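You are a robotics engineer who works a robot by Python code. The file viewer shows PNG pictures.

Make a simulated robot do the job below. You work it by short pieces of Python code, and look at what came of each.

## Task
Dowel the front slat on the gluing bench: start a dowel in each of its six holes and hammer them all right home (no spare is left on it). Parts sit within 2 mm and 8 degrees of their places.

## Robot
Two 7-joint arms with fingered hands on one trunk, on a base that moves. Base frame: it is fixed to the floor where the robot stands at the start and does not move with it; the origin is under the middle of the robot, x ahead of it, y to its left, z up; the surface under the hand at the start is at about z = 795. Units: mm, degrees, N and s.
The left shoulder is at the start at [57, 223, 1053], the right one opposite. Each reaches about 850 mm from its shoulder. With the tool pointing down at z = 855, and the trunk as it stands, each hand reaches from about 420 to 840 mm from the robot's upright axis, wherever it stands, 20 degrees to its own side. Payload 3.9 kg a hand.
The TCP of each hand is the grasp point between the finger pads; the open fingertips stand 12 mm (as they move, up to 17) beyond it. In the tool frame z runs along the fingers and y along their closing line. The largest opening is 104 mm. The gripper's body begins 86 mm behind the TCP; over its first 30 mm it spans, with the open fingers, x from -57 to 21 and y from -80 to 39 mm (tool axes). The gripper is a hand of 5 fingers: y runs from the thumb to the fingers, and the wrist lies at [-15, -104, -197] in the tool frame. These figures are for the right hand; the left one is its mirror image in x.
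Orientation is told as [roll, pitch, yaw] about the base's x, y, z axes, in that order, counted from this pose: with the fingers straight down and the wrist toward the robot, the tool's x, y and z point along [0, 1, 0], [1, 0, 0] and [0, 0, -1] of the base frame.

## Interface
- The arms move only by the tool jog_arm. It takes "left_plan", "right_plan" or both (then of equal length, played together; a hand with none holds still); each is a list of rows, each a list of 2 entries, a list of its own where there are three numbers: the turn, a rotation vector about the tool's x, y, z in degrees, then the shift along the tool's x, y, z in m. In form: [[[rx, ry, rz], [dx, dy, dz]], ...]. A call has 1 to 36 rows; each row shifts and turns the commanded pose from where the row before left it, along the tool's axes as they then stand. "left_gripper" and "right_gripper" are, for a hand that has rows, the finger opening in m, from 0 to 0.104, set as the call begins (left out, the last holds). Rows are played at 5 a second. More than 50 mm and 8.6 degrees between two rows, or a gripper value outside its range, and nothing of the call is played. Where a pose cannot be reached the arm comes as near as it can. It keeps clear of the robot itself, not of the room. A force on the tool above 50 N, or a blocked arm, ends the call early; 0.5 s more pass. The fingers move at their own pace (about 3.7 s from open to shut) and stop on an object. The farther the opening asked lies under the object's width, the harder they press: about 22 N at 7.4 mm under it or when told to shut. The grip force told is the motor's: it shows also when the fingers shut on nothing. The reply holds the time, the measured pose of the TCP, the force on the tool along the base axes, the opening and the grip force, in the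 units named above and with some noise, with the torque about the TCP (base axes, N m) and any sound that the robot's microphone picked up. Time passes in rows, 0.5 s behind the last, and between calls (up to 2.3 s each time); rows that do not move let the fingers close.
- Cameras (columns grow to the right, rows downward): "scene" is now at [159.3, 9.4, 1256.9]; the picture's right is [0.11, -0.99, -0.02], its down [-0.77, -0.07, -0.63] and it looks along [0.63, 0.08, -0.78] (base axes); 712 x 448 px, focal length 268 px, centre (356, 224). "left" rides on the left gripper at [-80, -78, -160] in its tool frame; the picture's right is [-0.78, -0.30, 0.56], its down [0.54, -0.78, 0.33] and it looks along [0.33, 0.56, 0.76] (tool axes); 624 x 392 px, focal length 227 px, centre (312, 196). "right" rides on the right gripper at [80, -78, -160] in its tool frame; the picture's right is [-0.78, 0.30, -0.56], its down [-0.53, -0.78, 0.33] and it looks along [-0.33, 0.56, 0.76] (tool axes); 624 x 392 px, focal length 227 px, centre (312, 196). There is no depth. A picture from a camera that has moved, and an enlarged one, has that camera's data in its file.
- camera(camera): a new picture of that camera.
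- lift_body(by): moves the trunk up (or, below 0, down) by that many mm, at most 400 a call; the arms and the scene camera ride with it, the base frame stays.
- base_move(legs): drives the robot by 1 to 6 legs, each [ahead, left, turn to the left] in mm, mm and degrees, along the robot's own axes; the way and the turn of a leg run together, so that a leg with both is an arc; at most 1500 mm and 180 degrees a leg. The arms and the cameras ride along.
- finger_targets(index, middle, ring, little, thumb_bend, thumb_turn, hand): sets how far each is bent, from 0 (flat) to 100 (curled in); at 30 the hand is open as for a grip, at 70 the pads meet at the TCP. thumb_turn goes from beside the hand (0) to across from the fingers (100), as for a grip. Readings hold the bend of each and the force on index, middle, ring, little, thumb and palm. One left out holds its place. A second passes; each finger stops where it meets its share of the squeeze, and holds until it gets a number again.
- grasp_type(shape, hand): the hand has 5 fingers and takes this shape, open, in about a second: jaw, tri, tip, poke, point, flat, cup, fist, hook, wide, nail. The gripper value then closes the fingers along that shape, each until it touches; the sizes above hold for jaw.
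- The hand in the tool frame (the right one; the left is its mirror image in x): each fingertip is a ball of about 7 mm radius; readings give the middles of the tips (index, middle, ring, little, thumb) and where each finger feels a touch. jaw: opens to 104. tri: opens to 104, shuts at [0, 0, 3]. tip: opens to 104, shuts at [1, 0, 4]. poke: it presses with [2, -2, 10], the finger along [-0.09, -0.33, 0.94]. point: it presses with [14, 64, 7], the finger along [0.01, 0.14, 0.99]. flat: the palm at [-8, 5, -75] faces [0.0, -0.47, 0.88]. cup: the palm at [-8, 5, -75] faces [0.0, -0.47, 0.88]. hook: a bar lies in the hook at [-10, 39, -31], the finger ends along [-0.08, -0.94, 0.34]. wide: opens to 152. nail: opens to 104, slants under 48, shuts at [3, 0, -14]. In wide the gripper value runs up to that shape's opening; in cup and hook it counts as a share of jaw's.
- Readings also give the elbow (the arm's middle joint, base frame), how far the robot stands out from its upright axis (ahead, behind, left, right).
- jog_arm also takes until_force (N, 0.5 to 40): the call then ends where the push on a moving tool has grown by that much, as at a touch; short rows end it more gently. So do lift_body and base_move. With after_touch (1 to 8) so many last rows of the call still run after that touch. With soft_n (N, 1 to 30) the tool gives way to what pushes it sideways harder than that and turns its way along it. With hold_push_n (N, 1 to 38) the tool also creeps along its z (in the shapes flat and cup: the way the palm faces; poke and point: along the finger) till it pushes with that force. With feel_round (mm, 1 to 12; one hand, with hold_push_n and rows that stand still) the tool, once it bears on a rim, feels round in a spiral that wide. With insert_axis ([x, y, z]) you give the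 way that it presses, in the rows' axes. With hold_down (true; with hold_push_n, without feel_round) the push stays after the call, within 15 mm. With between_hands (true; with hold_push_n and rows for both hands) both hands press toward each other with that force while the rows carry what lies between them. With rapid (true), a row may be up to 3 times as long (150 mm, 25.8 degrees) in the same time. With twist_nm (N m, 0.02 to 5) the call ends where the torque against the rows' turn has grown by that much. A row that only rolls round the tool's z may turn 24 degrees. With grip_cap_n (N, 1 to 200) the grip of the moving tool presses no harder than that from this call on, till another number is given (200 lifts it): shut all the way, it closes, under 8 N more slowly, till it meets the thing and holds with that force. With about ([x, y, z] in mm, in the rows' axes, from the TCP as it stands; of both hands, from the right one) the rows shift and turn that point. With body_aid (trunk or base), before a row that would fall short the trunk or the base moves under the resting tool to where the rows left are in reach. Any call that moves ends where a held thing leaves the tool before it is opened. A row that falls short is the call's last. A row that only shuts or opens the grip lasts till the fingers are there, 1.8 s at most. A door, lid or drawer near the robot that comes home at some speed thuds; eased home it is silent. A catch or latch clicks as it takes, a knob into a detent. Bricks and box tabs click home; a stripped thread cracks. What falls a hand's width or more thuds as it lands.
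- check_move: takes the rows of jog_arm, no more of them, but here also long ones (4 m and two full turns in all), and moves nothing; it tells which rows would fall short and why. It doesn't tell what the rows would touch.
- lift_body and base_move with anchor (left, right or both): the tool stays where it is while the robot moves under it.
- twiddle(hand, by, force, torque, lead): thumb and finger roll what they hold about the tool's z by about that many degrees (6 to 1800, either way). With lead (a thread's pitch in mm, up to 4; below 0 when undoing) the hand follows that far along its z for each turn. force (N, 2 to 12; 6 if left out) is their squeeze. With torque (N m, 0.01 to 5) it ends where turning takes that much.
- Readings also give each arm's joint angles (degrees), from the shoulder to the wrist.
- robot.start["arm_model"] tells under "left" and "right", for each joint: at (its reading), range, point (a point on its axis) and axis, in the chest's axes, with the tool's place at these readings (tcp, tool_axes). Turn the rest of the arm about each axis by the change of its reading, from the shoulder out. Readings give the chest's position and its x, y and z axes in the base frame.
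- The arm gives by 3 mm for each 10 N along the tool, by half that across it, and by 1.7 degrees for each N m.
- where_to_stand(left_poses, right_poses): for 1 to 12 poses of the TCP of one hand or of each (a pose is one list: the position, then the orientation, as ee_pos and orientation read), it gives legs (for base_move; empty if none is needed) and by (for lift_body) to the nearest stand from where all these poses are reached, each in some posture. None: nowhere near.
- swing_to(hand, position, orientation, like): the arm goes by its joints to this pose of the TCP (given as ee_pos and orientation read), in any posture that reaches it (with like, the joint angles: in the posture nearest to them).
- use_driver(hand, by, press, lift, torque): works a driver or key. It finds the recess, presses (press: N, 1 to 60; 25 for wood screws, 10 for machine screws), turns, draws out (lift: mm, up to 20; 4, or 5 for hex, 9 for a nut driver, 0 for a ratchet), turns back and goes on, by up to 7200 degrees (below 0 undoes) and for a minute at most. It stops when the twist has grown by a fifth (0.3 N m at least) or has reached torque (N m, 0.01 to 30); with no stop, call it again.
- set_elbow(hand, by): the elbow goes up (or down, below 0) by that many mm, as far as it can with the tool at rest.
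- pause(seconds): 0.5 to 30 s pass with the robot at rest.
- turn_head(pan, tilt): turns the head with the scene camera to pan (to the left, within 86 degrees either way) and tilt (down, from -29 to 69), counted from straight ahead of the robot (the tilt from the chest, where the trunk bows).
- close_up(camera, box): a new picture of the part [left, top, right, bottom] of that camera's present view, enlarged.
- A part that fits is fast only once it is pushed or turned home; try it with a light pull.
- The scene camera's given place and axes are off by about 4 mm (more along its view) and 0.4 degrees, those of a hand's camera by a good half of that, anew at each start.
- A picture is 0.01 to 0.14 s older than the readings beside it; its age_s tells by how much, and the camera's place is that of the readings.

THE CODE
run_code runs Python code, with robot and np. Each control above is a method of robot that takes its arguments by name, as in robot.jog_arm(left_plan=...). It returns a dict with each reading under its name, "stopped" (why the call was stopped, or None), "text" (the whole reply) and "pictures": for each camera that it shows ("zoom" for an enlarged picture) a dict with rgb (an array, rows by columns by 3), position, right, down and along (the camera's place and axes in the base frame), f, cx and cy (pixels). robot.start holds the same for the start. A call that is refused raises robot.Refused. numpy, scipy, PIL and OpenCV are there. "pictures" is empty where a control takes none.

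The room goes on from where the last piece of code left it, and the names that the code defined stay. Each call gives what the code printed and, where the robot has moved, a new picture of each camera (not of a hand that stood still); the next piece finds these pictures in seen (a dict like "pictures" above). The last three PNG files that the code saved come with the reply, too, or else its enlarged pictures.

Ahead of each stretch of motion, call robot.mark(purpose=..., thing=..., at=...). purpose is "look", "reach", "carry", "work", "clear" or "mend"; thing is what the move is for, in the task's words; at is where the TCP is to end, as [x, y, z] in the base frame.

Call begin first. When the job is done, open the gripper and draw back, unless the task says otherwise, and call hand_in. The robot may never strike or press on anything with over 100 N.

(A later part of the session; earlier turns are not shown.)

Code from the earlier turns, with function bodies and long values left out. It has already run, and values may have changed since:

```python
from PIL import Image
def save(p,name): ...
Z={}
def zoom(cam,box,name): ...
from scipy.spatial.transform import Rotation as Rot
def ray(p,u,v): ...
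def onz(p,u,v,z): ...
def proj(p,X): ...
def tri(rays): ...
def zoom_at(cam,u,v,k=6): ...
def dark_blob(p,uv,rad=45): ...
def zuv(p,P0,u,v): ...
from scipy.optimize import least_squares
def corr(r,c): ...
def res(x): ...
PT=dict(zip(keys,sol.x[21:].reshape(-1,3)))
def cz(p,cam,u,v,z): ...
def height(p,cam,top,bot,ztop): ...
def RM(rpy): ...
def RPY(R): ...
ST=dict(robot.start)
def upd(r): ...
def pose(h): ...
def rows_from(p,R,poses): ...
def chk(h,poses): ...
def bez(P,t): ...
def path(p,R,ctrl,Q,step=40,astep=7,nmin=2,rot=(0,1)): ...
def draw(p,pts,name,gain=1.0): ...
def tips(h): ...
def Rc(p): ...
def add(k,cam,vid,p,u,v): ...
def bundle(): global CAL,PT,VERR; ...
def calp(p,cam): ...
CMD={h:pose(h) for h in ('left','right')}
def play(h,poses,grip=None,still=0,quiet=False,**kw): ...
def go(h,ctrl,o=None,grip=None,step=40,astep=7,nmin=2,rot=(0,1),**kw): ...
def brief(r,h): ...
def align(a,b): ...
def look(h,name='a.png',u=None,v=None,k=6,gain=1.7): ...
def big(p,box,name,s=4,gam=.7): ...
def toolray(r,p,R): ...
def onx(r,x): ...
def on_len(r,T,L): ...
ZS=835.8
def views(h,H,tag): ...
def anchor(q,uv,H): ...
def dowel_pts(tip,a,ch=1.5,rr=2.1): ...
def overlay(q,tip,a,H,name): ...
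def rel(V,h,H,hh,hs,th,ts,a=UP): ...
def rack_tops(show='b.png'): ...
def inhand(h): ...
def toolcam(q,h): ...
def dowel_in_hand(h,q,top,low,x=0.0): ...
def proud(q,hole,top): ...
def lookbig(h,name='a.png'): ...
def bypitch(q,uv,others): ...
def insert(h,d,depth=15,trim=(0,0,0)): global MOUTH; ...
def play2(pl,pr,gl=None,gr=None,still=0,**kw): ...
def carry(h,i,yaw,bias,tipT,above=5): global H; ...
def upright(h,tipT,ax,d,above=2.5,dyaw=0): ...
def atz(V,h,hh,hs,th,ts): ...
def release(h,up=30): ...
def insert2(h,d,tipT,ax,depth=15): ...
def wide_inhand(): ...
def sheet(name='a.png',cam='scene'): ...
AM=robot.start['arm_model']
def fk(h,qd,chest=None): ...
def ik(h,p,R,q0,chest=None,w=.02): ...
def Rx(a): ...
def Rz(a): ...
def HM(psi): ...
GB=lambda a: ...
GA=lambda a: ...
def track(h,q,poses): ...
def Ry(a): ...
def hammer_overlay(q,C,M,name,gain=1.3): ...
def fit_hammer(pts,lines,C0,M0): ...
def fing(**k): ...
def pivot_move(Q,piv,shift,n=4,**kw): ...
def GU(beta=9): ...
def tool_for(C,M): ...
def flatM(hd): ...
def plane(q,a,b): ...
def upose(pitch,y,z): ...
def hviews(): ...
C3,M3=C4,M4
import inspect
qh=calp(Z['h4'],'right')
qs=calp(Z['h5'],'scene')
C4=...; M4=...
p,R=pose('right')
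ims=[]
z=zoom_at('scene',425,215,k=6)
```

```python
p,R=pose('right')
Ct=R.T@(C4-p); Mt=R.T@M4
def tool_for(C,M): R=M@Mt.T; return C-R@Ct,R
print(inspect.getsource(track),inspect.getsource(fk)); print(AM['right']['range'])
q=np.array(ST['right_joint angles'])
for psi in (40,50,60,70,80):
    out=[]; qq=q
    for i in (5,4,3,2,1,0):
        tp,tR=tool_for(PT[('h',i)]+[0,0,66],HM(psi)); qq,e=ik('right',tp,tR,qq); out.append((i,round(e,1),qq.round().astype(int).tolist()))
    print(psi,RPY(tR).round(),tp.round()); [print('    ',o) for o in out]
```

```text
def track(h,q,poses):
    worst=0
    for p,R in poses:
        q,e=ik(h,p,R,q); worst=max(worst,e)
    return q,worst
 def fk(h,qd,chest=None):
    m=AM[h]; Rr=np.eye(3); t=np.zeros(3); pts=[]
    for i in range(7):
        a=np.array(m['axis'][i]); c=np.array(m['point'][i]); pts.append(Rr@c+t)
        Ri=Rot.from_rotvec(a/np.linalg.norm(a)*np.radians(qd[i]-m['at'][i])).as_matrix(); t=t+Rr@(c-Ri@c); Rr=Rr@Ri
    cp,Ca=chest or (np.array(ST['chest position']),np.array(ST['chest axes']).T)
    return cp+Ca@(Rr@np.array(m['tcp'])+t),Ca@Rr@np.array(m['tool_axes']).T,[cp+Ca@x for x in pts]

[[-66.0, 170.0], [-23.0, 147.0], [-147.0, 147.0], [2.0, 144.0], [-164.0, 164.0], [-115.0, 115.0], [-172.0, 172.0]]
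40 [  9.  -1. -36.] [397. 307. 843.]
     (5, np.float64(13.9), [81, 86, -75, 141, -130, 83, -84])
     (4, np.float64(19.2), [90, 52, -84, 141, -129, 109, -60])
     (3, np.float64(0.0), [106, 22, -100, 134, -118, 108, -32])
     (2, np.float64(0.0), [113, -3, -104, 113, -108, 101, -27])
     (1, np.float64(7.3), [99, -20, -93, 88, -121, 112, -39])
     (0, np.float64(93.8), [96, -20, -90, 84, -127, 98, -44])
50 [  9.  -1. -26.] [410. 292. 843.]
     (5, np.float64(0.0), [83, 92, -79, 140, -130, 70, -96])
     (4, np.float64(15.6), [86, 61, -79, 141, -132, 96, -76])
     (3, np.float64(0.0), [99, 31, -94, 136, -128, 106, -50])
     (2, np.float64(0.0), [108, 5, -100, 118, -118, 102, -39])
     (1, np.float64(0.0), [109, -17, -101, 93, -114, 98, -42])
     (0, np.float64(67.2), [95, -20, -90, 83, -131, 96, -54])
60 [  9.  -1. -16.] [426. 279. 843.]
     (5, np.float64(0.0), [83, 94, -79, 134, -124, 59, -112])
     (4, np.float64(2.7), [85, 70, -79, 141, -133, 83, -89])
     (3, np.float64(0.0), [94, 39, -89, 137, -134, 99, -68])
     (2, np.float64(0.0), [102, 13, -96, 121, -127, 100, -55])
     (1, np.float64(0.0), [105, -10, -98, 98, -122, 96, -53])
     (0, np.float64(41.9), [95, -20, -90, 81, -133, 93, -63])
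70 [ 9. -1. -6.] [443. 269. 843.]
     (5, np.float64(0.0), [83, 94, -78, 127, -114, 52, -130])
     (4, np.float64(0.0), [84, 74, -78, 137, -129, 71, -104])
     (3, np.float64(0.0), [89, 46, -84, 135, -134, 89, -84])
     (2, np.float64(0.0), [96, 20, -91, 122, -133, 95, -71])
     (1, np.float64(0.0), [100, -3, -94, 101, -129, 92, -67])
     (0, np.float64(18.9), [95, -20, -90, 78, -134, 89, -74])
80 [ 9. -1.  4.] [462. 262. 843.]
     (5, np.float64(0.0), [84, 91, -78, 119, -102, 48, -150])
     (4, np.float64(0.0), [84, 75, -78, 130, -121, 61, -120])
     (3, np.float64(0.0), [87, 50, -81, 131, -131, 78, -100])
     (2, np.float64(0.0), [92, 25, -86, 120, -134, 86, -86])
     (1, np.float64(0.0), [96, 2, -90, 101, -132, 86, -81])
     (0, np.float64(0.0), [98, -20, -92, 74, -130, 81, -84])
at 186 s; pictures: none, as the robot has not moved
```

```python
def HR(head,inc,roll):
    "hammer frame: heading, incline (head down +), roll (0 flat with the face to the left, 90 face down)"
    return Rz(head)@Ry(inc)@Rx(-roll)
print(HR(68,0,90)-HM(68), HR(-1,8.5,0.5)-M4)
def ang(M):
    head=np.degrees(np.arctan2(M[1,0],M[0,0])); inc=np.degrees(np.arcsin(-M[2,0])); X=(Rz(head)@Ry(inc)).T@M
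    return np.array([head,inc,-np.degrees(np.arctan2(X[2,1],X[1,1]))])
def ease(t,a=.25):
    vm=1/(1-a); return vm*t*t/(2*a) if t<a else (1-vm*(1-t)**2/(2*a) if t>1-a else vm*(t-a/2))
def hpath(ctrl,A1,n,rot=(0,1)):
    p,R=CMD['right']; C0=p+R@Ct; A0=ang(R@Mt); out=[]; hs=[]
    for i in range(1,n+1):
        f=ease(i/n); g=np.clip((f-rot[0])/(rot[1]-rot[0]),0,1)
        C=bez([C0]+[np.array(c,float) for c in ctrl],f); M=HR(*(A0+(np.array(A1)-A0)*g)); out.append(tool_for(C,M)); hs.append((C,M))
    return out,hs
T=PT[('h',5)]+[0,0,66+45]
ps,hs=hpath([[460,-420,930],[500,-320,955],T],(68,0,90),22,rot=(0.03,1))
for (a,b),(C,M),row in zip(ps,hs,rows_from(*CMD['right'],ps)): print(a.round(),'face',(C+50*M[:,1]).round(),'butt',(C-268*M[:,0]).round(),round(np.linalg.norm(row[0]),1),round(np.linalg.norm(row[1])*1000))
print(chk('right',ps)); print(track('right',np.array(ST['right_joint angles']),ps))
```

```text
[[ 0. -0.  0.]
 [ 0.  0.  0.]
 [ 0.  0.  0.]] [[ 0. -0. -0.]
 [ 0. -0.  0.]
 [ 0. -0. -0.]]
[ 331. -363.  870.] face [ 443. -375.  845.] butt [ 177. -420.  883.] 0.0 1
[ 332. -363.  874.] face [ 444. -374.  849.] butt [ 178. -419.  887.] 0.0 4
[ 332. -365.  878.] face [ 444. -374.  854.] butt [ 180. -425.  893.] 2.4 5
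[ 331. -368.  883.] face [ 444. -372.  860.] butt [ 182. -435.  900.] 4.8 6
[ 331. -372.  888.] face [ 444. -369.  867.] butt [ 186. -448.  909.] 6.1 6
[ 331. -375.  894.] face [ 444. -365.  874.] butt [ 193. -462.  919.] 7.3 6
[ 332. -378.  898.] face [ 445. -360.  880.] butt [ 202. -474.  927.] 7.4 5
[ 335. -381.  901.] face [ 446. -355.  886.] butt [ 212. -484.  935.] 7.4 5
[ 339. -383.  903.] face [ 448. -349.  890.] butt [ 223. -493.  941.] 7.4 5
[ 344. -384.  904.] face [ 451. -342.  893.] butt [ 236. -501.  946.] 7.4 5
[ 350. -385.  905.] face [ 454. -335.  896.] butt [ 249. -507.  950.] 7.3 6
[ 358. -385.  905.] face [ 457. -327.  898.] butt [ 264. -512.  953.] 7.3 7
[ 366. -385.  904.] face [ 461. -319.  899.] butt [ 279. -515.  955.] 7.3 8
[ 375. -384.  902.] face [ 465. -311.  900.] butt [ 295. -517.  956.] 7.2 9
[ 385. -382.  900.] face [ 468. -303.  900.] butt [ 311. -518.  956.] 7.2 10
[ 395. -380.  898.] face [ 472. -294.  900.] butt [ 328. -519.  955.] 7.2 11
[ 405. -377.  895.] face [ 475. -285.  900.] butt [ 344. -518.  954.] 7.0 11
[ 414. -374.  893.] face [ 477. -278.  899.] butt [ 357. -517.  952.] 5.8 9
[ 420. -372.  891.] face [ 479. -273.  898.] butt [ 367. -516.  950.] 4.5 7
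[ 425. -370.  889.] face [ 479. -269.  898.] butt [ 374. -515.  948.] 3.2 5
[ 427. -369.  888.] face [ 480. -267.  897.] butt [ 378. -515.  947.] 1.9 3
[ 428. -369.  888.] face [ 480. -266.  897.] butt [ 379. -514.  947.] 0.6 1
every row is in reach
right fingertips at the last pose, as now bent (base frame): [[423.0, -372.0, 948.0], [417.0, -386.0, 948.0], [412.0, -401.0, 951.0], [406.0, -400.0, 913.0], [446.0, -367.0, 904.0]]
(array([  74.49,   94.32,  -60.71,  127.97, -108.04,   59.33, -129.45]), np.float64(0.0020769850630357844))
at 187 s; pictures: scene
```

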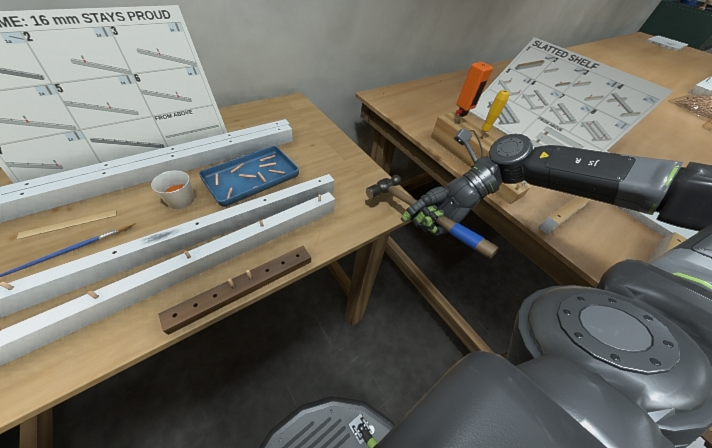

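```python
robot.mark(purpose='carry',thing='hammer',at=list(ps[-1][0]))
r=play('right',ps,still=2); print(r['right_fingertips'],r['right_bend'],r['right_joint angles'])
def hv(k=3.0):
    p,R=pose('right'); C=p+R@Ct; M=R@Mt
    global qh,qs
    qh=calp(robot.camera(camera='right')['pictures']['right'],'right'); hammer_overlay(qh,C,M,'a.png',1.2)
    P=calp(robot.camera(camera='scene')['pictures']['scene'],'scene')
    qs=calp(zoom_at('scene',*proj(P,C-M[:,0]*110+M[:,1]*20),k=k),'scene'); hammer_overlay(qs,C,M,'b.png',1.2)
hv()
```

```text
t 188.0 stopped stopped in row 2 (right hand): the held thing left the tool; the commanded pose is now the measured one pos [331.1, -362.6, 871.3] ori [82.8, 84.7, -17.2] F [-0.2, 0.0, 0.4] M [0.21, 0.33, 0.04] w 34.7 gf 10.5 ff [12.9, 1.5, 6.1, 0.0, 0.0, 1.0]
    right_touch : [[10.4, 19.4, -53.4], [-10.2, -2.1, -61.3], [-24.7, -5.9, -64.7], None, None]
    stopped in row 2 (right hand) : the held thing left the tool; the commanded pose is now the measured one
   err [-97.17   6.03 -16.81]
   cmd reset
[[5.5, -2.2, -57.3], [-7.8, -6.4, -59.0], [-23.3, -10.0, -64.8], [-28.9, -18.2, -30.1], [7.1, 15.9, -13.5]] [99.0, 100.0, 100.0, 83.0, 87.0, 94.0] [75.8, 106.7, -86.8, 108.9, -32.8, 65.0, -104.2]
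at 188 s; pictures: scene, right, a.png, b.png
```

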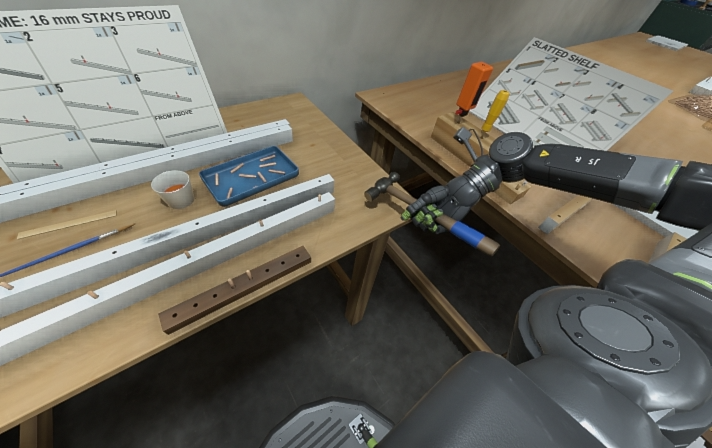

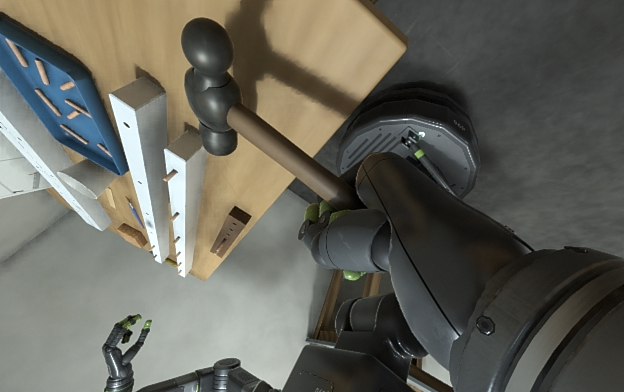

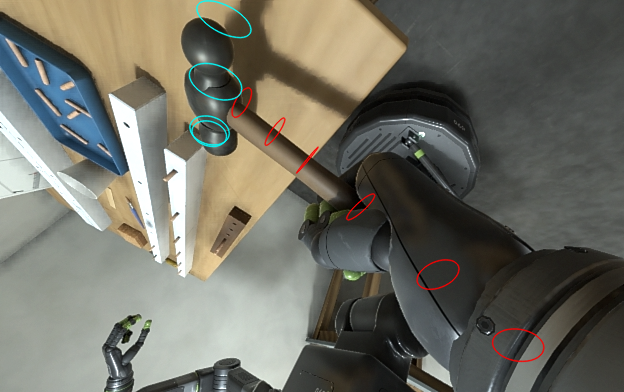

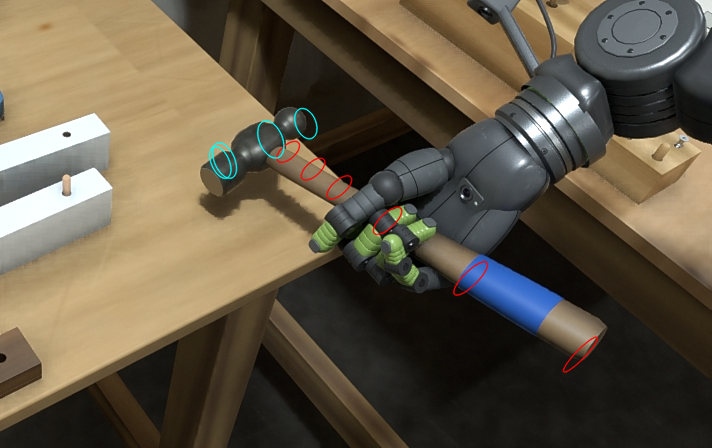

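```python
robot.mark(purpose='mend',thing='hammer',at=list(pose('right')[0]))
r=fing(index=100,middle=100,ring=100,little=100)
r=upd(robot.pause(seconds=1.0)); brief(r,'right'); print(r['right_fingertips'],r['right_bend'])
hv(4)
```

```text
t 189.3 stopped None pos [331.1, -362.5, 871.3] ori [82.8, 84.7, -17.2] F [-0.8, 0.9, -0.1] M [0.19, 0.36, -0.01] w 34.7 gf 11.9 ff [15.7, 1.1, 7.1, 0.0, 0.1, 0.8]
    right_mean force : [0.0, 0.33, -2.94]
    right_touch : [[12.1, 19.4, -52.7], [-11.3, -2.0, -57.5], [-24.1, -6.0, -65.1], None, None]
[[5.5, -2.2, -57.3], [-10.0, -7.7, -57.8], [-22.9, -9.6, -65.0], [-28.2, -18.2, -37.9], [6.9, 17.5, -13.5]] [99.0, 100.0, 100.0, 86.0, 87.0, 94.0]
t 190.3 stopped None pos [331.1, -362.6, 871.2] ori [83.2, 84.8, -16.9] F [0.9, -0.3, -4.2] M [0.23, 0.33, 0.0] w 34.7 gf 12.7 ff [15.4, 1.9, 7.8, 0.0, 0.1, 0.0]
    right_mean force : [0.15, 0.01, -2.92]
    right_touch : [[11.0, 20.2, -53.9], [-10.7, -1.7, -57.5], [-27.4, -6.5, -53.5], None, None]
[[6.9, -2.5, -58.1], [-9.4, -7.4, -57.0], [-25.3, -11.4, -56.7], [-29.8, -19.3, -45.8], [7.6, 17.1, -12.6]] [99.0, 100.0, 97.0, 89.0, 87.0, 94.0]
at 191 s; pictures: scene, a.png, b.png
```

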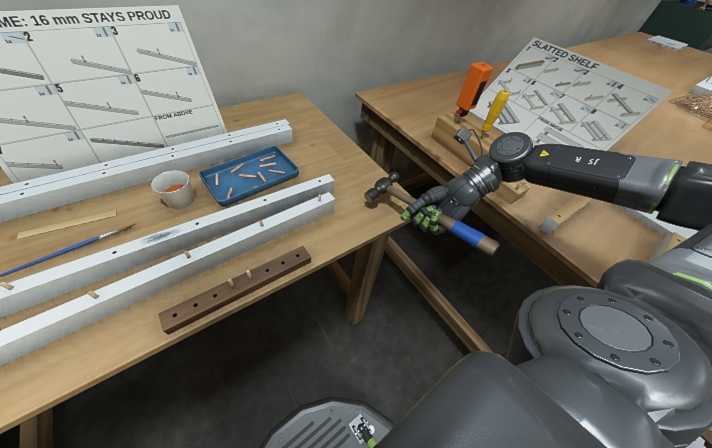

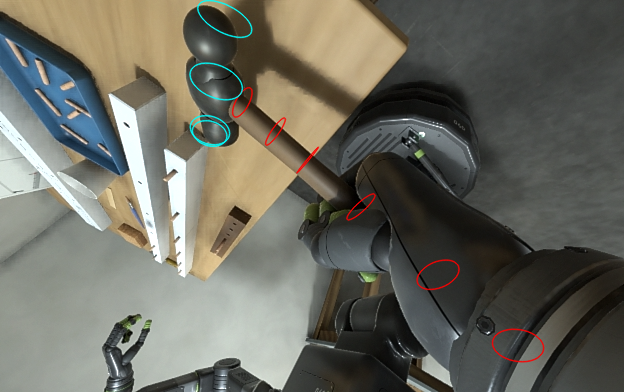

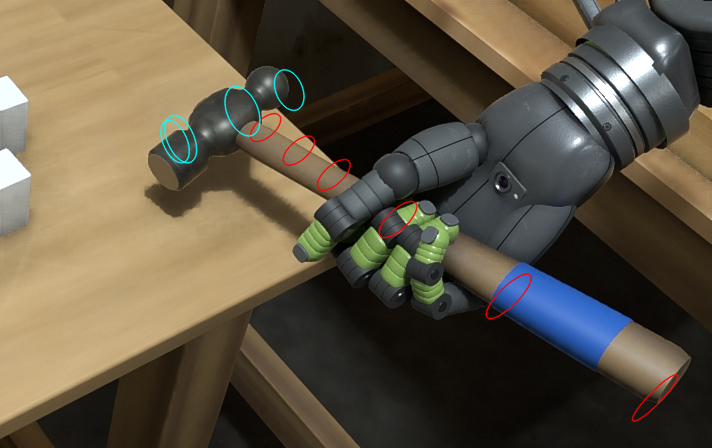

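```python
T=PT[('h',5)]+[0,0,66+55]
ps,hs=hpath([[455,-422,945],[500,-320,965],T],(68,0,90),21,rot=(0.03,1))
print(max(np.linalg.norm(r_[0]) for r_ in rows_from(*CMD['right'],ps)))
robot.mark(purpose='carry',thing='hammer',at=list(ps[-1][0]))
r=play('right',ps,still=2); print(r['right_fingertips'],r['right_bend'],r['right_joint angles'])
hv()
```

```text
7.881332469065494
t 192.2 stopped stopped in row 4 (right hand): the held thing left the tool; the commanded pose is now the measured one pos [330.6, -366.3, 885.1] ori [55.2, 83.2, -41.9] F [-0.7, -0.3, 0.6] M [0.2, 0.36, -0.04] w 34.8 gf 15.5 ff [17.8, 2.4, 8.7, 0.0, 0.1, 2.5]
    right_touch : [[11.7, 20.2, -54.4], [-12.0, -2.3, -60.1], [-26.8, -7.5, -64.4], None, None]
    stopped in row 4 (right hand) : the held thing left the tool; the commanded pose is now the measured one
   err [-97.67   2.33 -13.01]
   cmd reset
[[4.9, -3.6, -58.0], [-11.5, -6.8, -58.9], [-24.6, -10.6, -64.8], [-34.0, -15.6, -61.2], [6.9, 17.6, -12.3]] [99.0, 100.0, 100.0, 97.0, 87.0, 95.0] [75.9, 106.5, -81.9, 108.7, -36.5, 69.2, -100.8]
at 192 s; pictures: scene, right, a.png, b.png
```

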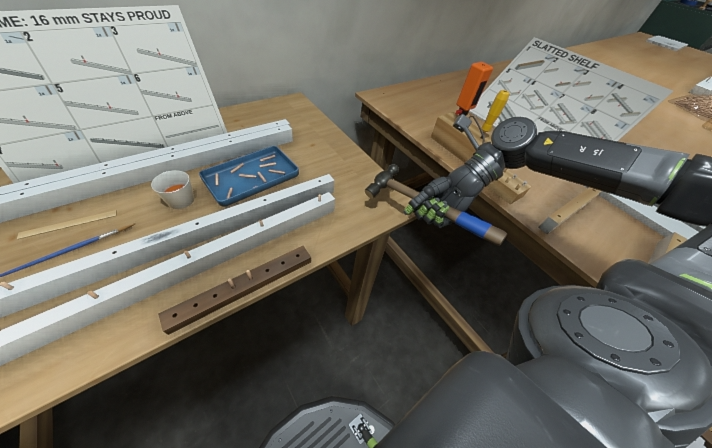

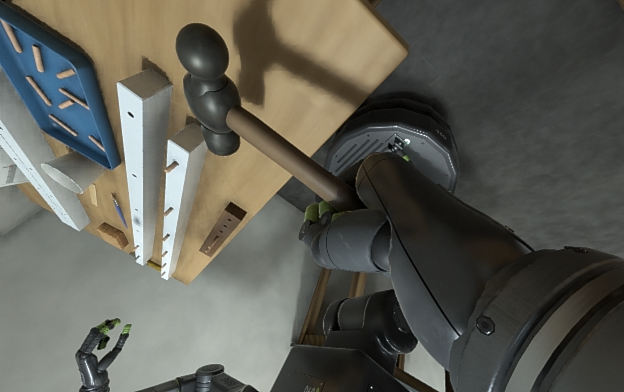

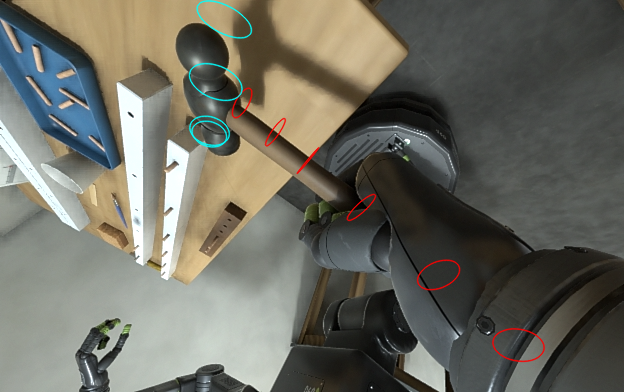

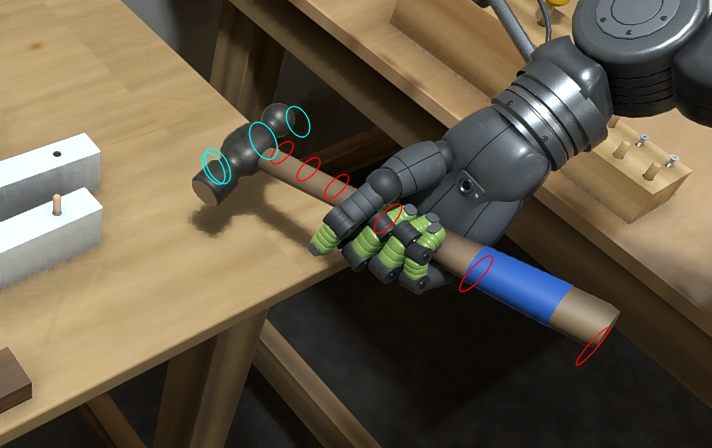

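```python
def ease2(t,a=.08,b=.25):
    vm=1/(1-a/2-b/2); return vm*t*t/(2*a) if t<a else (1-vm*(1-t)**2/(2*b) if t>1-b else vm*(t-a/2))
def hpath(ctrl,A1,n,rot=(0,1),E=ease2):
    p,R=CMD['right']; C0=p+R@Ct; A0=ang(R@Mt); out=[]; hs=[]
    for i in range(1,n+1):
        f=E(i/n); g=np.clip((f-rot[0])/(rot[1]-rot[0]),0,1)
        C=bez([C0]+[np.array(c,float) for c in ctrl],f); M=HR(*(A0+(np.array(A1)-A0)*g)); out.append(tool_for(C,M)); hs.append((C,M))
    return out,hs
ps,hs=hpath([[455,-420,945],[500,-320,965],T],(68,0,90),18)
print(max(np.linalg.norm(r_[0]) for r_ in rows_from(*CMD['right'],ps)))
robot.mark(purpose='carry',thing='hammer',at=list(ps[-1][0]))
r=play('right',ps,still=2); print(r['right_fingertips'],r['right_bend'],r['right_joint angles'])
hv()
```

```text
7.797244829659593
t 196.3 stopped None pos [429.7, -366.6, 900.0] ori [8.3, -2.4, -7.8] F [0.1, 0.2, -3.9] M [-0.3, 0.14, 0.01] w 34.6 gf 16.6 ff [12.2, 0.0, 1.7, 8.9, 0.0, 9.9]
    right_mean force : [0.01, 0.3, -4.35]
    right_touch : [[11.6, 19.1, -50.5], None, [-25.4, -3.5, -61.5], [-38.4, -6.7, -68.3], None]
   err [1.43 2.03 1.89]
[[4.9, -3.6, -58.0], [-8.6, -8.2, -57.3], [-24.9, -9.0, -60.8], [-37.8, -10.5, -66.5], [6.9, 17.6, -12.3]] [99.0, 100.0, 99.0, 100.0, 87.0, 94.0] [76.3, 94.6, -60.1, 128.8, -107.5, 60.9, -129.4]
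at 196 s; pictures: scene, right, a.png, b.png
```

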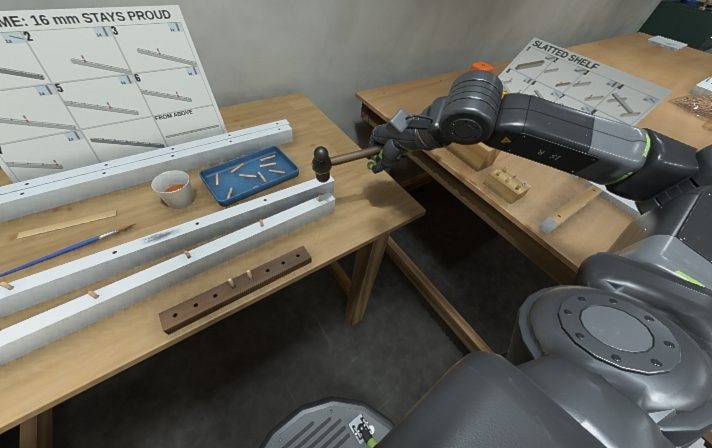

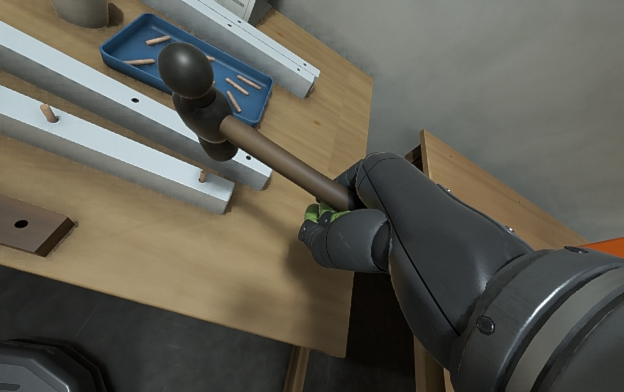

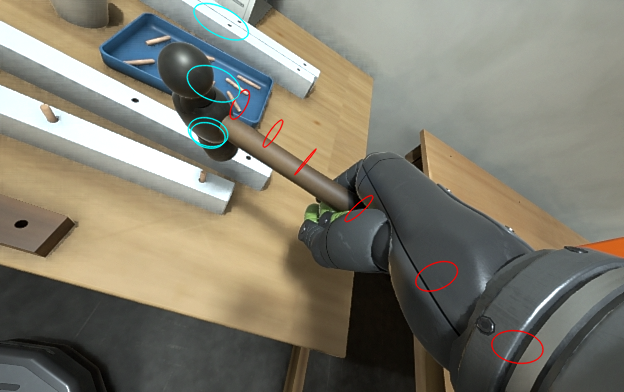

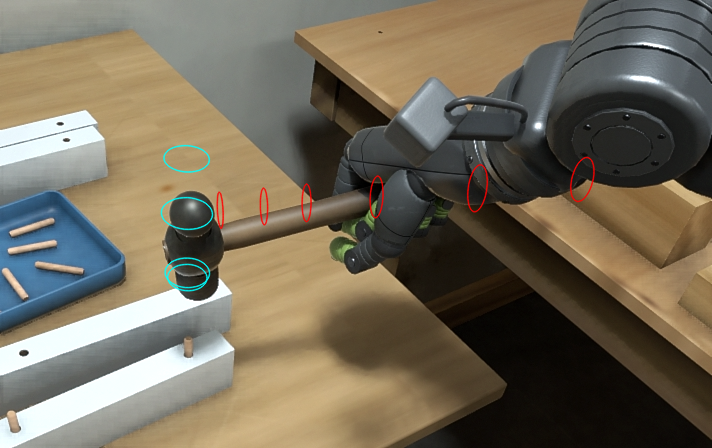

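```python
z1=zoom_at('right',240,125,k=2.0); z2=zoom_at('scene',345,170,k=6)
q1=calp(z1,'right'); q2=calp(z2,'scene')
def sv(q,name,g=.6): Image.fromarray((255*(q['rgb']/255.)**g).astype(np.uint8)).save(name)
sv(q1,'a.png'); sv(q2,'b.png')
```

```text
at 196 s; pictures: a.png, b.png
```

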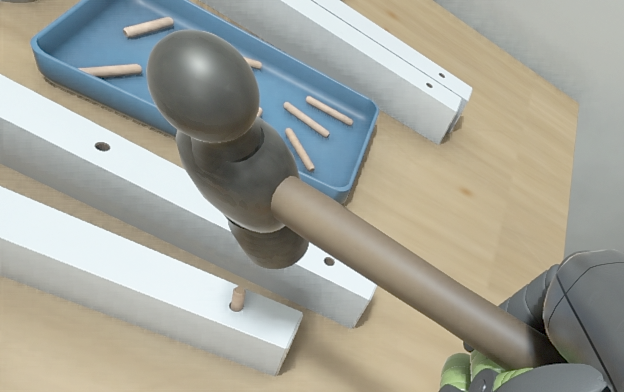

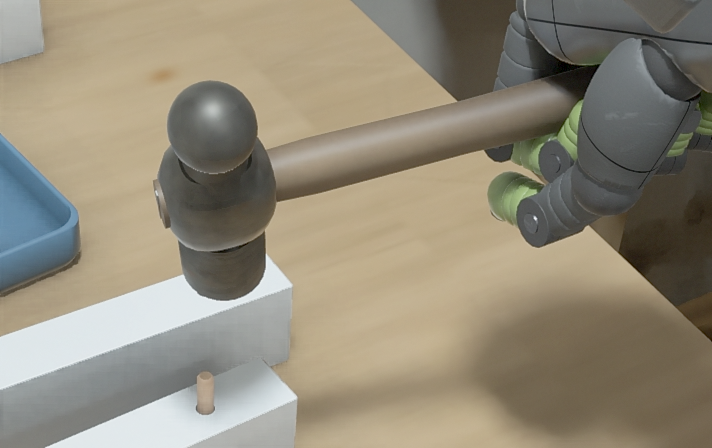

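```python
def fit2(peen,rim,lines,C0,M0,free=True,verbose=True):
    def f(x):
        M=Rot.from_rotvec(x[3:6]).as_matrix()@M0; C=x[:3]; out=[]
        for o,d in peen: out.append(np.linalg.norm(np.cross(C+M@[0,-37,0]-o,d))-x[6])
        F=C+M[:,1]*50
        for o,d in rim:
            X=o+d*((F-o)@M[:,1])/(d@M[:,1]); out.append(np.linalg.norm(X-F)-x[7])
        for o,d in lines:
            n=np.cross(d,M[:,0]); out.append((C-o)@n/np.linalg.norm(n))
        return np.r_[out,x[3:6]*.3,(x[6]-HRAD[0])*(.1 if free else 30),(x[7]-HRAD[1])*(.1 if free else 30)]
    s=least_squares(f,np.r_[C0,0,0,0,HRAD]); M=Rot.from_rotvec(s.x[3:6]).as_matrix()@M0
    if verbose: print('C',s.x[:3],'ang',ang(M),'face',s.x[:3]+50*M[:,1],'r',s.x[6:],'rms',np.sqrt(np.mean(s.fun**2)).round(2))
    return s.x[:3],M
HRAD=[13.5,13]
p,R=pose('right')
peen=[ray(q1,*u) for u in [(148,72),(190,30),(259,95),(218,142),(236,47),(168,120)]]+[ray(q2,*u) for u in [(167,127),(212,81),(258,127),(213,173)]]
rim=[ray(q1,*u) for u in [(240,247),(255,263),(275,269),(295,264),(307,250)]]+[ray(q2,*u) for u in [(184,278),(200,294),(225,300),(250,293),(265,273)]]
lines=[ray(q1,300,207),ray(q1,500,337),ray(q2,290,171),ray(q2,480,123)]
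C5,M5=fit2(peen,rim,lines,p+R@Ct,R@Mt)
print('in tool',R.T@(C5-p),'\n',R.T@M5)
hammer_overlay(q1,C5,M5,'a.png',1.2); hammer_overlay(q2,C5,M5,'b.png',1.2)
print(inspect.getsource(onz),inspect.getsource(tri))
print('dowel top',onz(q1,240,290,852),onz(q2,205,376,852),'hole',onz(q1,236,306,ZS),onz(q2,205,409,ZS))
```

```text
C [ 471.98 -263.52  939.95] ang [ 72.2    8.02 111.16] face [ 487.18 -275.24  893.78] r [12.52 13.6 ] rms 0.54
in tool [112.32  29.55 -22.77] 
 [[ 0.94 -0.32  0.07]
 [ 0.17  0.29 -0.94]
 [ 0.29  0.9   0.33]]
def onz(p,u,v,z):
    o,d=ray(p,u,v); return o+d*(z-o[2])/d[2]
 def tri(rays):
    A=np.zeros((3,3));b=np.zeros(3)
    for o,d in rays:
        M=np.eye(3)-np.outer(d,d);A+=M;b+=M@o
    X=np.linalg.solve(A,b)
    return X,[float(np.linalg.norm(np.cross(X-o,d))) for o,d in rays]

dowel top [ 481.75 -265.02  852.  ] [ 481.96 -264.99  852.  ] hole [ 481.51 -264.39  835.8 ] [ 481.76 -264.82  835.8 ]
at 196 s; pictures: a.png, b.png
```

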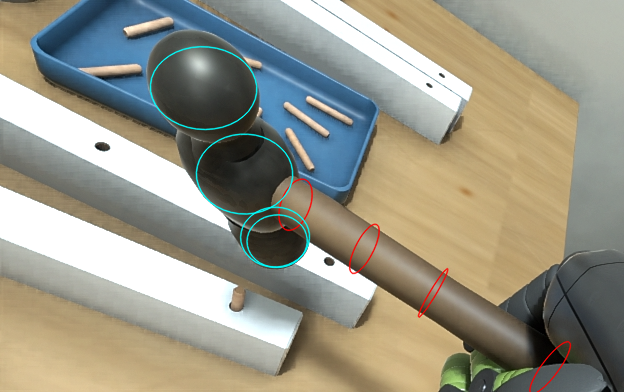

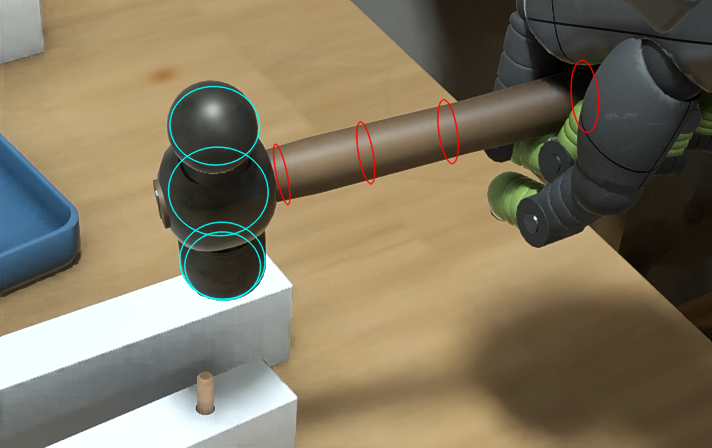

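```python
HRAD=[12.5,13.6]
Ct=R.T@(C5-p); Mt=R.T@M5
q=np.array(ST['right_joint angles'])
for psi in (55,62,68,74):
    out=[]; qq=q
    for i in (5,4,3,2,1,0):
        tp,tR=tool_for(PT[('h',i)]+[0,0,66-8],HR(psi,2,90)); qq,e=ik('right',tp,tR,qq); out.append((i,round(e,1),qq.round().astype(int).tolist(),tp.round()))
    print(psi,RPY(tR).round()); [print('    ',o) for o in out]
    print(chk('right',[tool_for(PT[('h',i)]+[0,0,66+dz],HR(psi,2,90)) for i in (5,4,3,2,1,0) for dz in (55,-10,55)]))
```

```text
55 [ 18.  17. -26.]
     (5, np.float64(0.0), [73, 91, -63, 128, -102, 68, -107], array([ 396., -337.,  850.]))
     (4, np.float64(0.0), [79, 68, -67, 136, -113, 84, -80], array([ 398., -208.,  850.]))
     (3, np.float64(0.0), [88, 41, -77, 133, -117, 95, -59], array([401., -77., 850.]))
     (2, np.float64(0.0), [96, 16, -86, 119, -117, 95, -46], array([403.,  52., 850.]))
     (1, np.float64(0.0), [100, -6, -90, 96, -114, 91, -44], array([405., 179., 850.]))
     (0, np.float64(32.9), [99, -20, -90, 77, -116, 83, -48], array([407., 303., 850.]))
right hand would fall short: row 16, 17, 18 (row 16: joint 2 at its end (1 is at the shoulder); short by 30.0 mm and 0.0 degrees; no clear posture reaches the last pose from here; it does with the base 71.0 mm ahead and 71.0 to the left; it does with the tool turned by [7.0, 12.0, 4.0] degrees about the base axes; with body_aid the robot looks for a place from which the rows are in reach)
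right fingertips at the last pose, as now bent (base frame): [[411.0, 284.0, 971.0], [400.0, 275.0, 967.0], [392.0, 261.0, 966.0], [385.0, 248.0, 968.0], [425.0, 295.0, 924.0]]
62 [ 18.  17. -19.]
     (5, np.float64(0.0), [73, 90, -63, 123, -97, 67, -118], array([ 405., -346.,  850.]))
     (4, np.float64(0.0), [78, 70, -65, 133, -110, 80, -92], array([ 408., -217.,  850.]))
     (3, np.float64(0.0), [86, 44, -75, 131, -116, 91, -70], array([410., -86., 850.]))
     (2, np.float64(0.0), [93, 19, -83, 118, -118, 93, -57], array([412.,  42., 850.]))
     (1, np.float64(0.0), [98, -3, -88, 98, -116, 90, -53], array([414., 169., 850.]))
     (0, np.float64(19.3), [99, -20, -90, 75, -115, 82, -57], array([417., 293., 850.]))
right hand would fall short: row 16, 17, 18 (row 16: the arm would meet the robot's body; short by 13.0 mm and 0.0 degrees; no clear posture reaches the last pose from here; it does with the base 71.0 mm ahead and 71.0 to the left; it does with the tool turned by [6.0, 13.0, 4.0] degrees about the base axes; with body_aid the robot looks for a place from which the rows are in reach)
right fingertips at the last pose, as now bent (base frame): [[423.0, 275.0, 971.0], [413.0, 265.0, 967.0], [406.0, 250.0, 966.0], [401.0, 236.0, 968.0], [434.0, 288.0, 924.0]]
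68 [ 18.  17. -13.]
     (5, np.float64(0.0), [73, 89, -63, 119, -93, 66, -128], array([ 414., -354.,  850.]))
     (4, np.float64(0.0), [78, 71, -65, 129, -106, 77, -102], array([ 416., -225.,  850.]))
     (3, np.float64(0.0), [85, 46, -73, 129, -115, 88, -80], array([419., -94., 850.]))
     (2, np.float64(0.0), [91, 22, -81, 117, -118, 91, -67], array([421.,  35., 850.]))
     (1, np.float64(0.0), [96, 0, -86, 98, -117, 88, -62], array([423., 162., 850.]))
     (0, np.float64(9.2), [100, -20, -90, 72, -113, 80, -65], array([426., 286., 850.]))
every row is in reach
right fingertips at the last pose, as now bent (base frame): [[433.0, 269.0, 971.0], [424.0, 258.0, 967.0], [420.0, 242.0, 966.0], [416.0, 228.0, 968.0], [444.0, 283.0, 924.0]]
74 [18. 17. -7.]
     (5, np.float64(0.0), [74, 87, -63, 114, -90, 67, -138], array([ 424., -360.,  850.]))
     (4, np.float64(0.0), [78, 71, -65, 125, -103, 75, -112], array([ 426., -231.,  850.]))
     (3, np.float64(0.0), [84, 47, -71, 126, -113, 85, -90], array([ 428., -100.,  850.]))
     (2, np.float64(0.0), [90, 24, -79, 116, -117, 88, -76], array([431.,  29., 850.]))
     (1, np.float64(0.0), [94, 2, -84, 97, -118, 86, -71], array([433., 156., 850.]))
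     (0, np.float64(0.9), [100, -20, -90, 69, -112, 78, -74], array([435., 280., 850.]))
every row is in reach
right fingertips at the last pose, as now bent (base frame): [[444.0, 264.0, 970.0], [437.0, 252.0, 967.0], [434.0, 235.0, 966.0], [432.0, 221.0, 968.0], [453.0, 279.0, 924.0]]
at 196 s; pictures: scene
```

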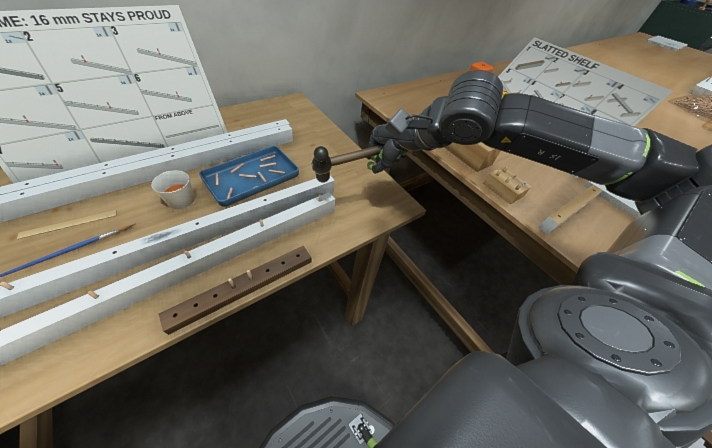

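```python
Ctm,Mtm=Ct.copy(),Mt.copy()
pc,Rc_=CMD['right']; Ct=Rc_.T@(C5-pc); Mt=Rc_.T@M5
def hv(k=6.0,names=('a.png','b.png')):
    global qh,qs
    p,R=CMD['right']; C=p+R@Ct; M=R@Mt
    qh=calp(zoom_at('right',240,125,k=2.0),'right'); hammer_overlay(qh,C,M,names[0],1.3)
    P=calp(robot.camera(camera='scene')['pictures']['scene'],'scene')
    qs=calp(zoom_at('scene',*proj(P,C-M[:,0]*40+M[:,1]*45),k=k),'scene'); hammer_overlay(qs,C,M,names[1],1.3)
D5=np.array([481.8,-265,852.])
ps,hs=hpath([D5+[0,0,100]],(68,2,90),5,E=ease)
print([round(np.linalg.norm(r_[0]),1) for r_ in rows_from(*CMD['right'],ps)])
robot.mark(purpose='carry',thing='hammer',at=list(ps[-1][0]))
r=play('right',ps); print(r['right_fingertips'],r['right_bend'],r['right_joint angles'])
hv()
```

```text
[np.float64(2.4), np.float64(5.9), np.float64(6.1), np.float64(5.9), np.float64(2.4)]
t 198.5 stopped None pos [412.1, -352.7, 906.2] ori [18.3, 18.0, -12.2] F [-0.7, 0.2, -4.4] M [-0.24, 0.2, 0.02] w 34.6 gf 17.4 ff [13.4, 0.0, 1.8, 9.2, 0.1, 9.3]
    right_touch : [[11.4, 18.5, -50.7], None, [-24.4, -3.5, -62.5], [-37.8, -6.8, -67.9], None]
   err [-1.81  1.54  0.43]
[[4.9, -3.6, -58.0], [-8.6, -8.2, -57.3], [-24.9, -9.0, -60.8], [-37.8, -10.5, -66.5], [6.9, 17.6, -12.3]] [99.0, 100.0, 99.0, 100.0, 87.0, 94.0] [78.1, 87.8, -56.3, 117.9, -87.6, 76.5, -128.9]
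at 199 s; pictures: scene, right, a.png, b.png
```

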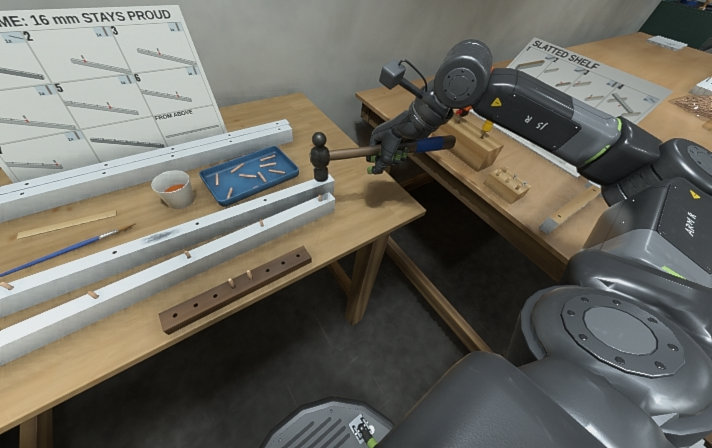

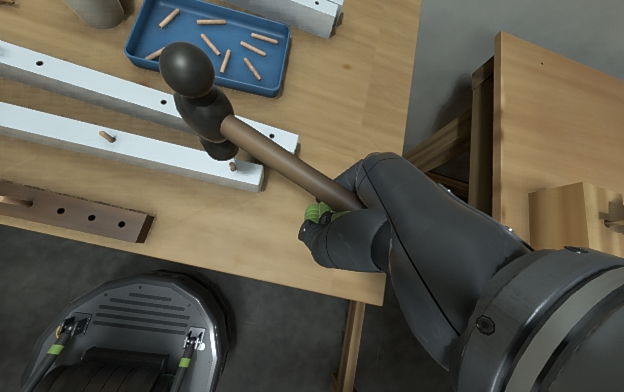

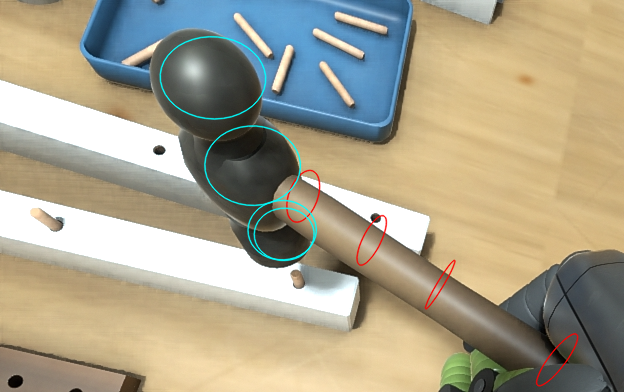

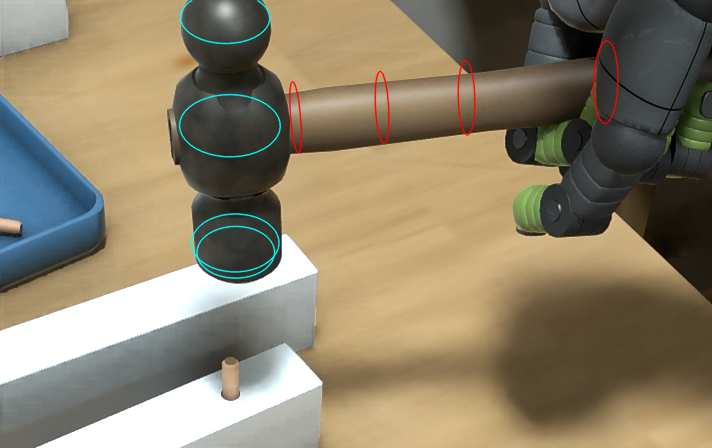

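```python
p,R=pose('right'); C=p+R@Ctm; M=R@Mtm
print('by arm',C+50*M[:,1],ang(M))
peen=[ray(qh,*u) for u in [(150,72),(192,29),(262,95),(220,141),(238,46),(170,120)]]+[ray(qs,*u) for u in [(179,28),(271,26),(225,73)]]
rim=[ray(qh,*u) for u in [(242,247),(257,262),(277,268),(297,263),(309,250)]]+[ray(qs,*u) for u in [(196,258),(212,277),(238,283),(264,276),(281,255)]]
lines=[ray(qh,300,205),ray(qh,500,336),ray(qs,310,121),ray(qs,540,92)]
C6,M6=fit2(peen,rim,lines,C,M,free=False)
print('dowel top',onz(qh,297,272,852),onz(qs,231,361,852),'hole',onz(qh,298,283,ZS),onz(qs,231,395,ZS))
print('thumb',p+R@[7,17.5,-12.5])
```

```text
by arm [ 476.74 -266.18  901.19] [68.27  1.58 89.35]
C [ 478.52 -263.95  952.85] ang [68.04  1.92 90.11] face [ 477.98 -265.54  902.87] r [12.5 13.6] rms 0.77
dowel top [ 481.9  -264.64  852.  ] [ 482.11 -265.45  852.  ] hole [ 480.95 -263.05  835.8 ] [ 481.48 -265.    835.8 ]
thumb [ 433.19 -354.48  914.17]
at 199 s; pictures: none, as the robot has not moved
```

```python
def blows(n,down,shift=(0,0,0),up=None,dwell=1):
    p,R=CMD['right']; lo=p+np.array(shift,float)-[0,0,down]; hi=lo+[0,0,up or down]; ps=[]
    for i in range(n): ps+=[(lo,R)]*(1+dwell)+[(hi,R)]*(2 if i<n-1 else 1)
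    robot.mark(purpose='work',thing='dowel',at=[float(x) for x in lo])
    r=play('right',ps,rapid=True); print(r['right_fingertips'],r['right_bend']); return r
r=blows(1,60,(3,0,0)); print(r['text'])
hv()
```

```text
t 199.7 stopped None pos [419.3, -352.8, 905.9] ori [18.3, 17.9, -12.2] F [1.2, 0.4, -3.9] M [-0.26, 0.24, -0.01] w 34.6 gf 17.1 ff [13.1, 0.0, 1.7, 9.3, 0.0, 9.2]
    right_touch : [[10.4, 19.5, -50.2], None, [-24.6, -3.9, -62.3], [-38.4, -7.1, -67.5], None]
   err [2.39 1.44 0.13]
[[4.9, -3.6, -58.0], [-8.6, -8.2, -57.3], [-24.9, -9.0, -60.8], [-37.8, -10.5, -66.5], [6.9, 17.6, -12.3]] [99.0, 100.0, 99.0, 100.0, 87.0, 94.0]
time_s: 199.7
left_ee_pos: [496.4, 398.0, 1000.9]
left_orientation: [0.1, 0.0, -29.9]
left_ft_force: [0.1, -0.4, 0.2]
left_moment: [0.01, -0.01, 0.02]
left_gripper_width: 19.9
left_finger_force: 0.1
left_shape: tri
left_bend: [62.0, 62.0, 95.0, 96.0, 63.0, 100.0]
left_finger forces: [0.0, 0.1, 0.1, 0.0, 0.0, 0.0]
left_fingertips: [[-8.7, 17.2, 4.3], [8.7, 17.0, 3.9], [25.9, -7.0, -56.5], [37.4, -8.4, -62.8], [0.3, -18.4, 3.2]]
left_joint angles: [87.7, 74.5, -48.2, 95.9, 95.7, -83.9, -8.4]
left_elbow: [161.2, 536.6, 1046.5]
right_ee_pos: [419.3, -352.8, 905.9]
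right_orientation: [18.3, 17.9, -12.2]
right_ft_force: [1.2, 0.4, -3.9]
right_moment: [-0.26, 0.24, -0.01]
right_gripper_width: 34.6
right_finger_force: 17.1
right_shape: fingers
right_bend: [99.0, 100.0, 99.0, 100.0, 87.0, 94.0]
right_finger forces: [13.1, 0.0, 1.7, 9.3, 0.0, 9.2]
right_fingertips: [[4.9, -3.6, -58.0], [-8.6, -8.2, -57.3], [-24.9, -9.0, -60.8], [-37.8, -10.5, -66.5], [6.9, 17.6, -12.3]]
right_touch: [[10.4, 19.5, -50.2], -, [-24.6, -3.9, -62.3], [-38.4, -7.1, -67.5], -]
right_joint angles: [76.6, 86.8, -54.6, 116.8, -88.1, 76.9, -129.1]
right_elbow: [95.4, -549.3, 1050.9]
right joints allow a turn about the tool's z of: [150.0, -30.0]
trunk travel left (down, up): [-177.0, 215.0]
robot x, y, heading: [-1.2, 1.8, 0.0]
stands out: [552.0, 423.0, 601.0, 616.0]
chest position: [19.7, 0.5, 1058.3]
chest axes: [[0.9862, 0.0, -0.1655], [0.0, 1.0, 0.0003], [0.1655, -0.0003, 0.9862]]
head pan, tilt: [-38.0, 43.0]
at 200 s; pictures: scene, right, a.png, b.png
```

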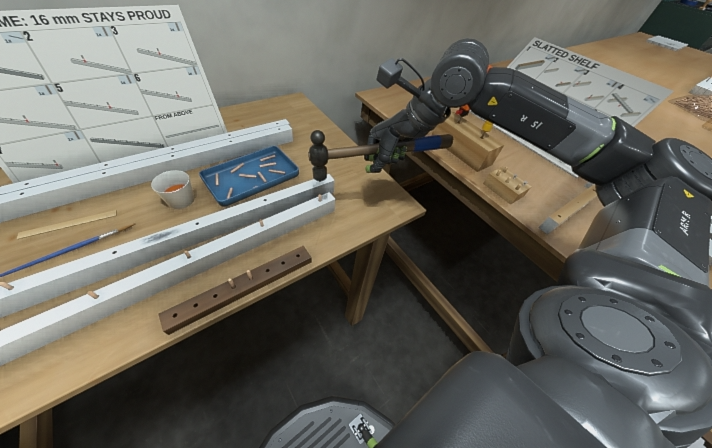

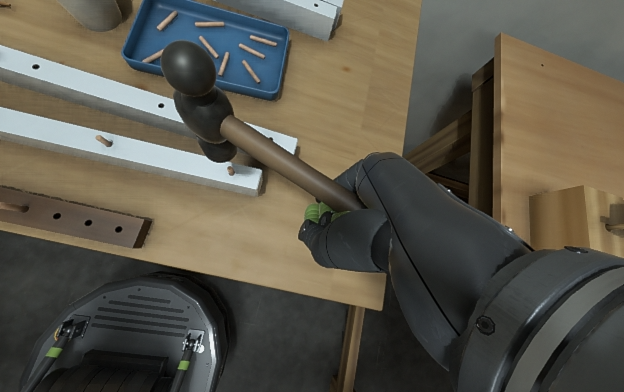

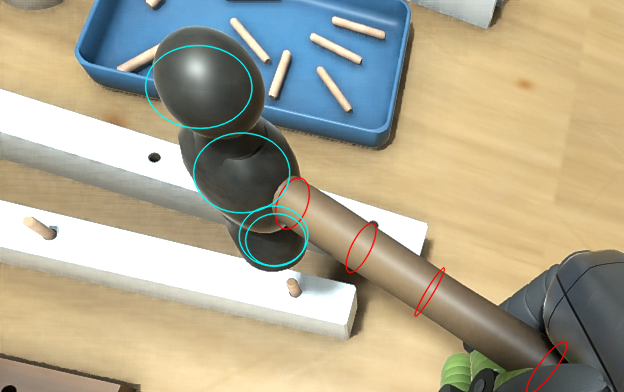

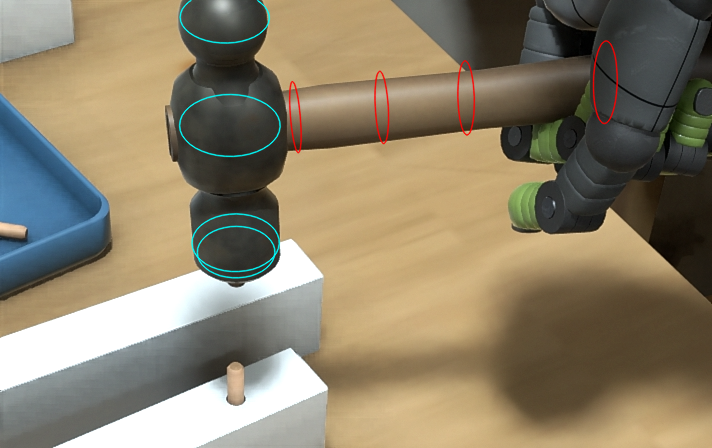

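```python
P=calp(robot.camera(camera='scene')['pictures']['scene'],'scene')
ims=[];QQ=[]
for i in (5,4,3):
    Hh=PT[('h',i)]; z=zoom_at('scene',*proj(P,Hh)); q=calp(z,'scene'); c=proj(q,Hh+[0,0,7]).astype(int); box=(c[0]-25,c[1]-35,c[0]+25,c[1]+35)
    ims.append(np.array(Image.fromarray(z['rgb']).crop(box).resize((400,560),Image.BICUBIC)))
    q['f']*=8; q['cx']=(q['cx']-box[0])*8+400*len(QQ); q['cy']=(q['cy']-box[1])*8; QQ.append(q)
Image.fromarray(np.hstack(ims)).save('a.png')
Image.open('before.png').save('b.png')
```

```text
at 200 s; pictures: a.png, b.png
```

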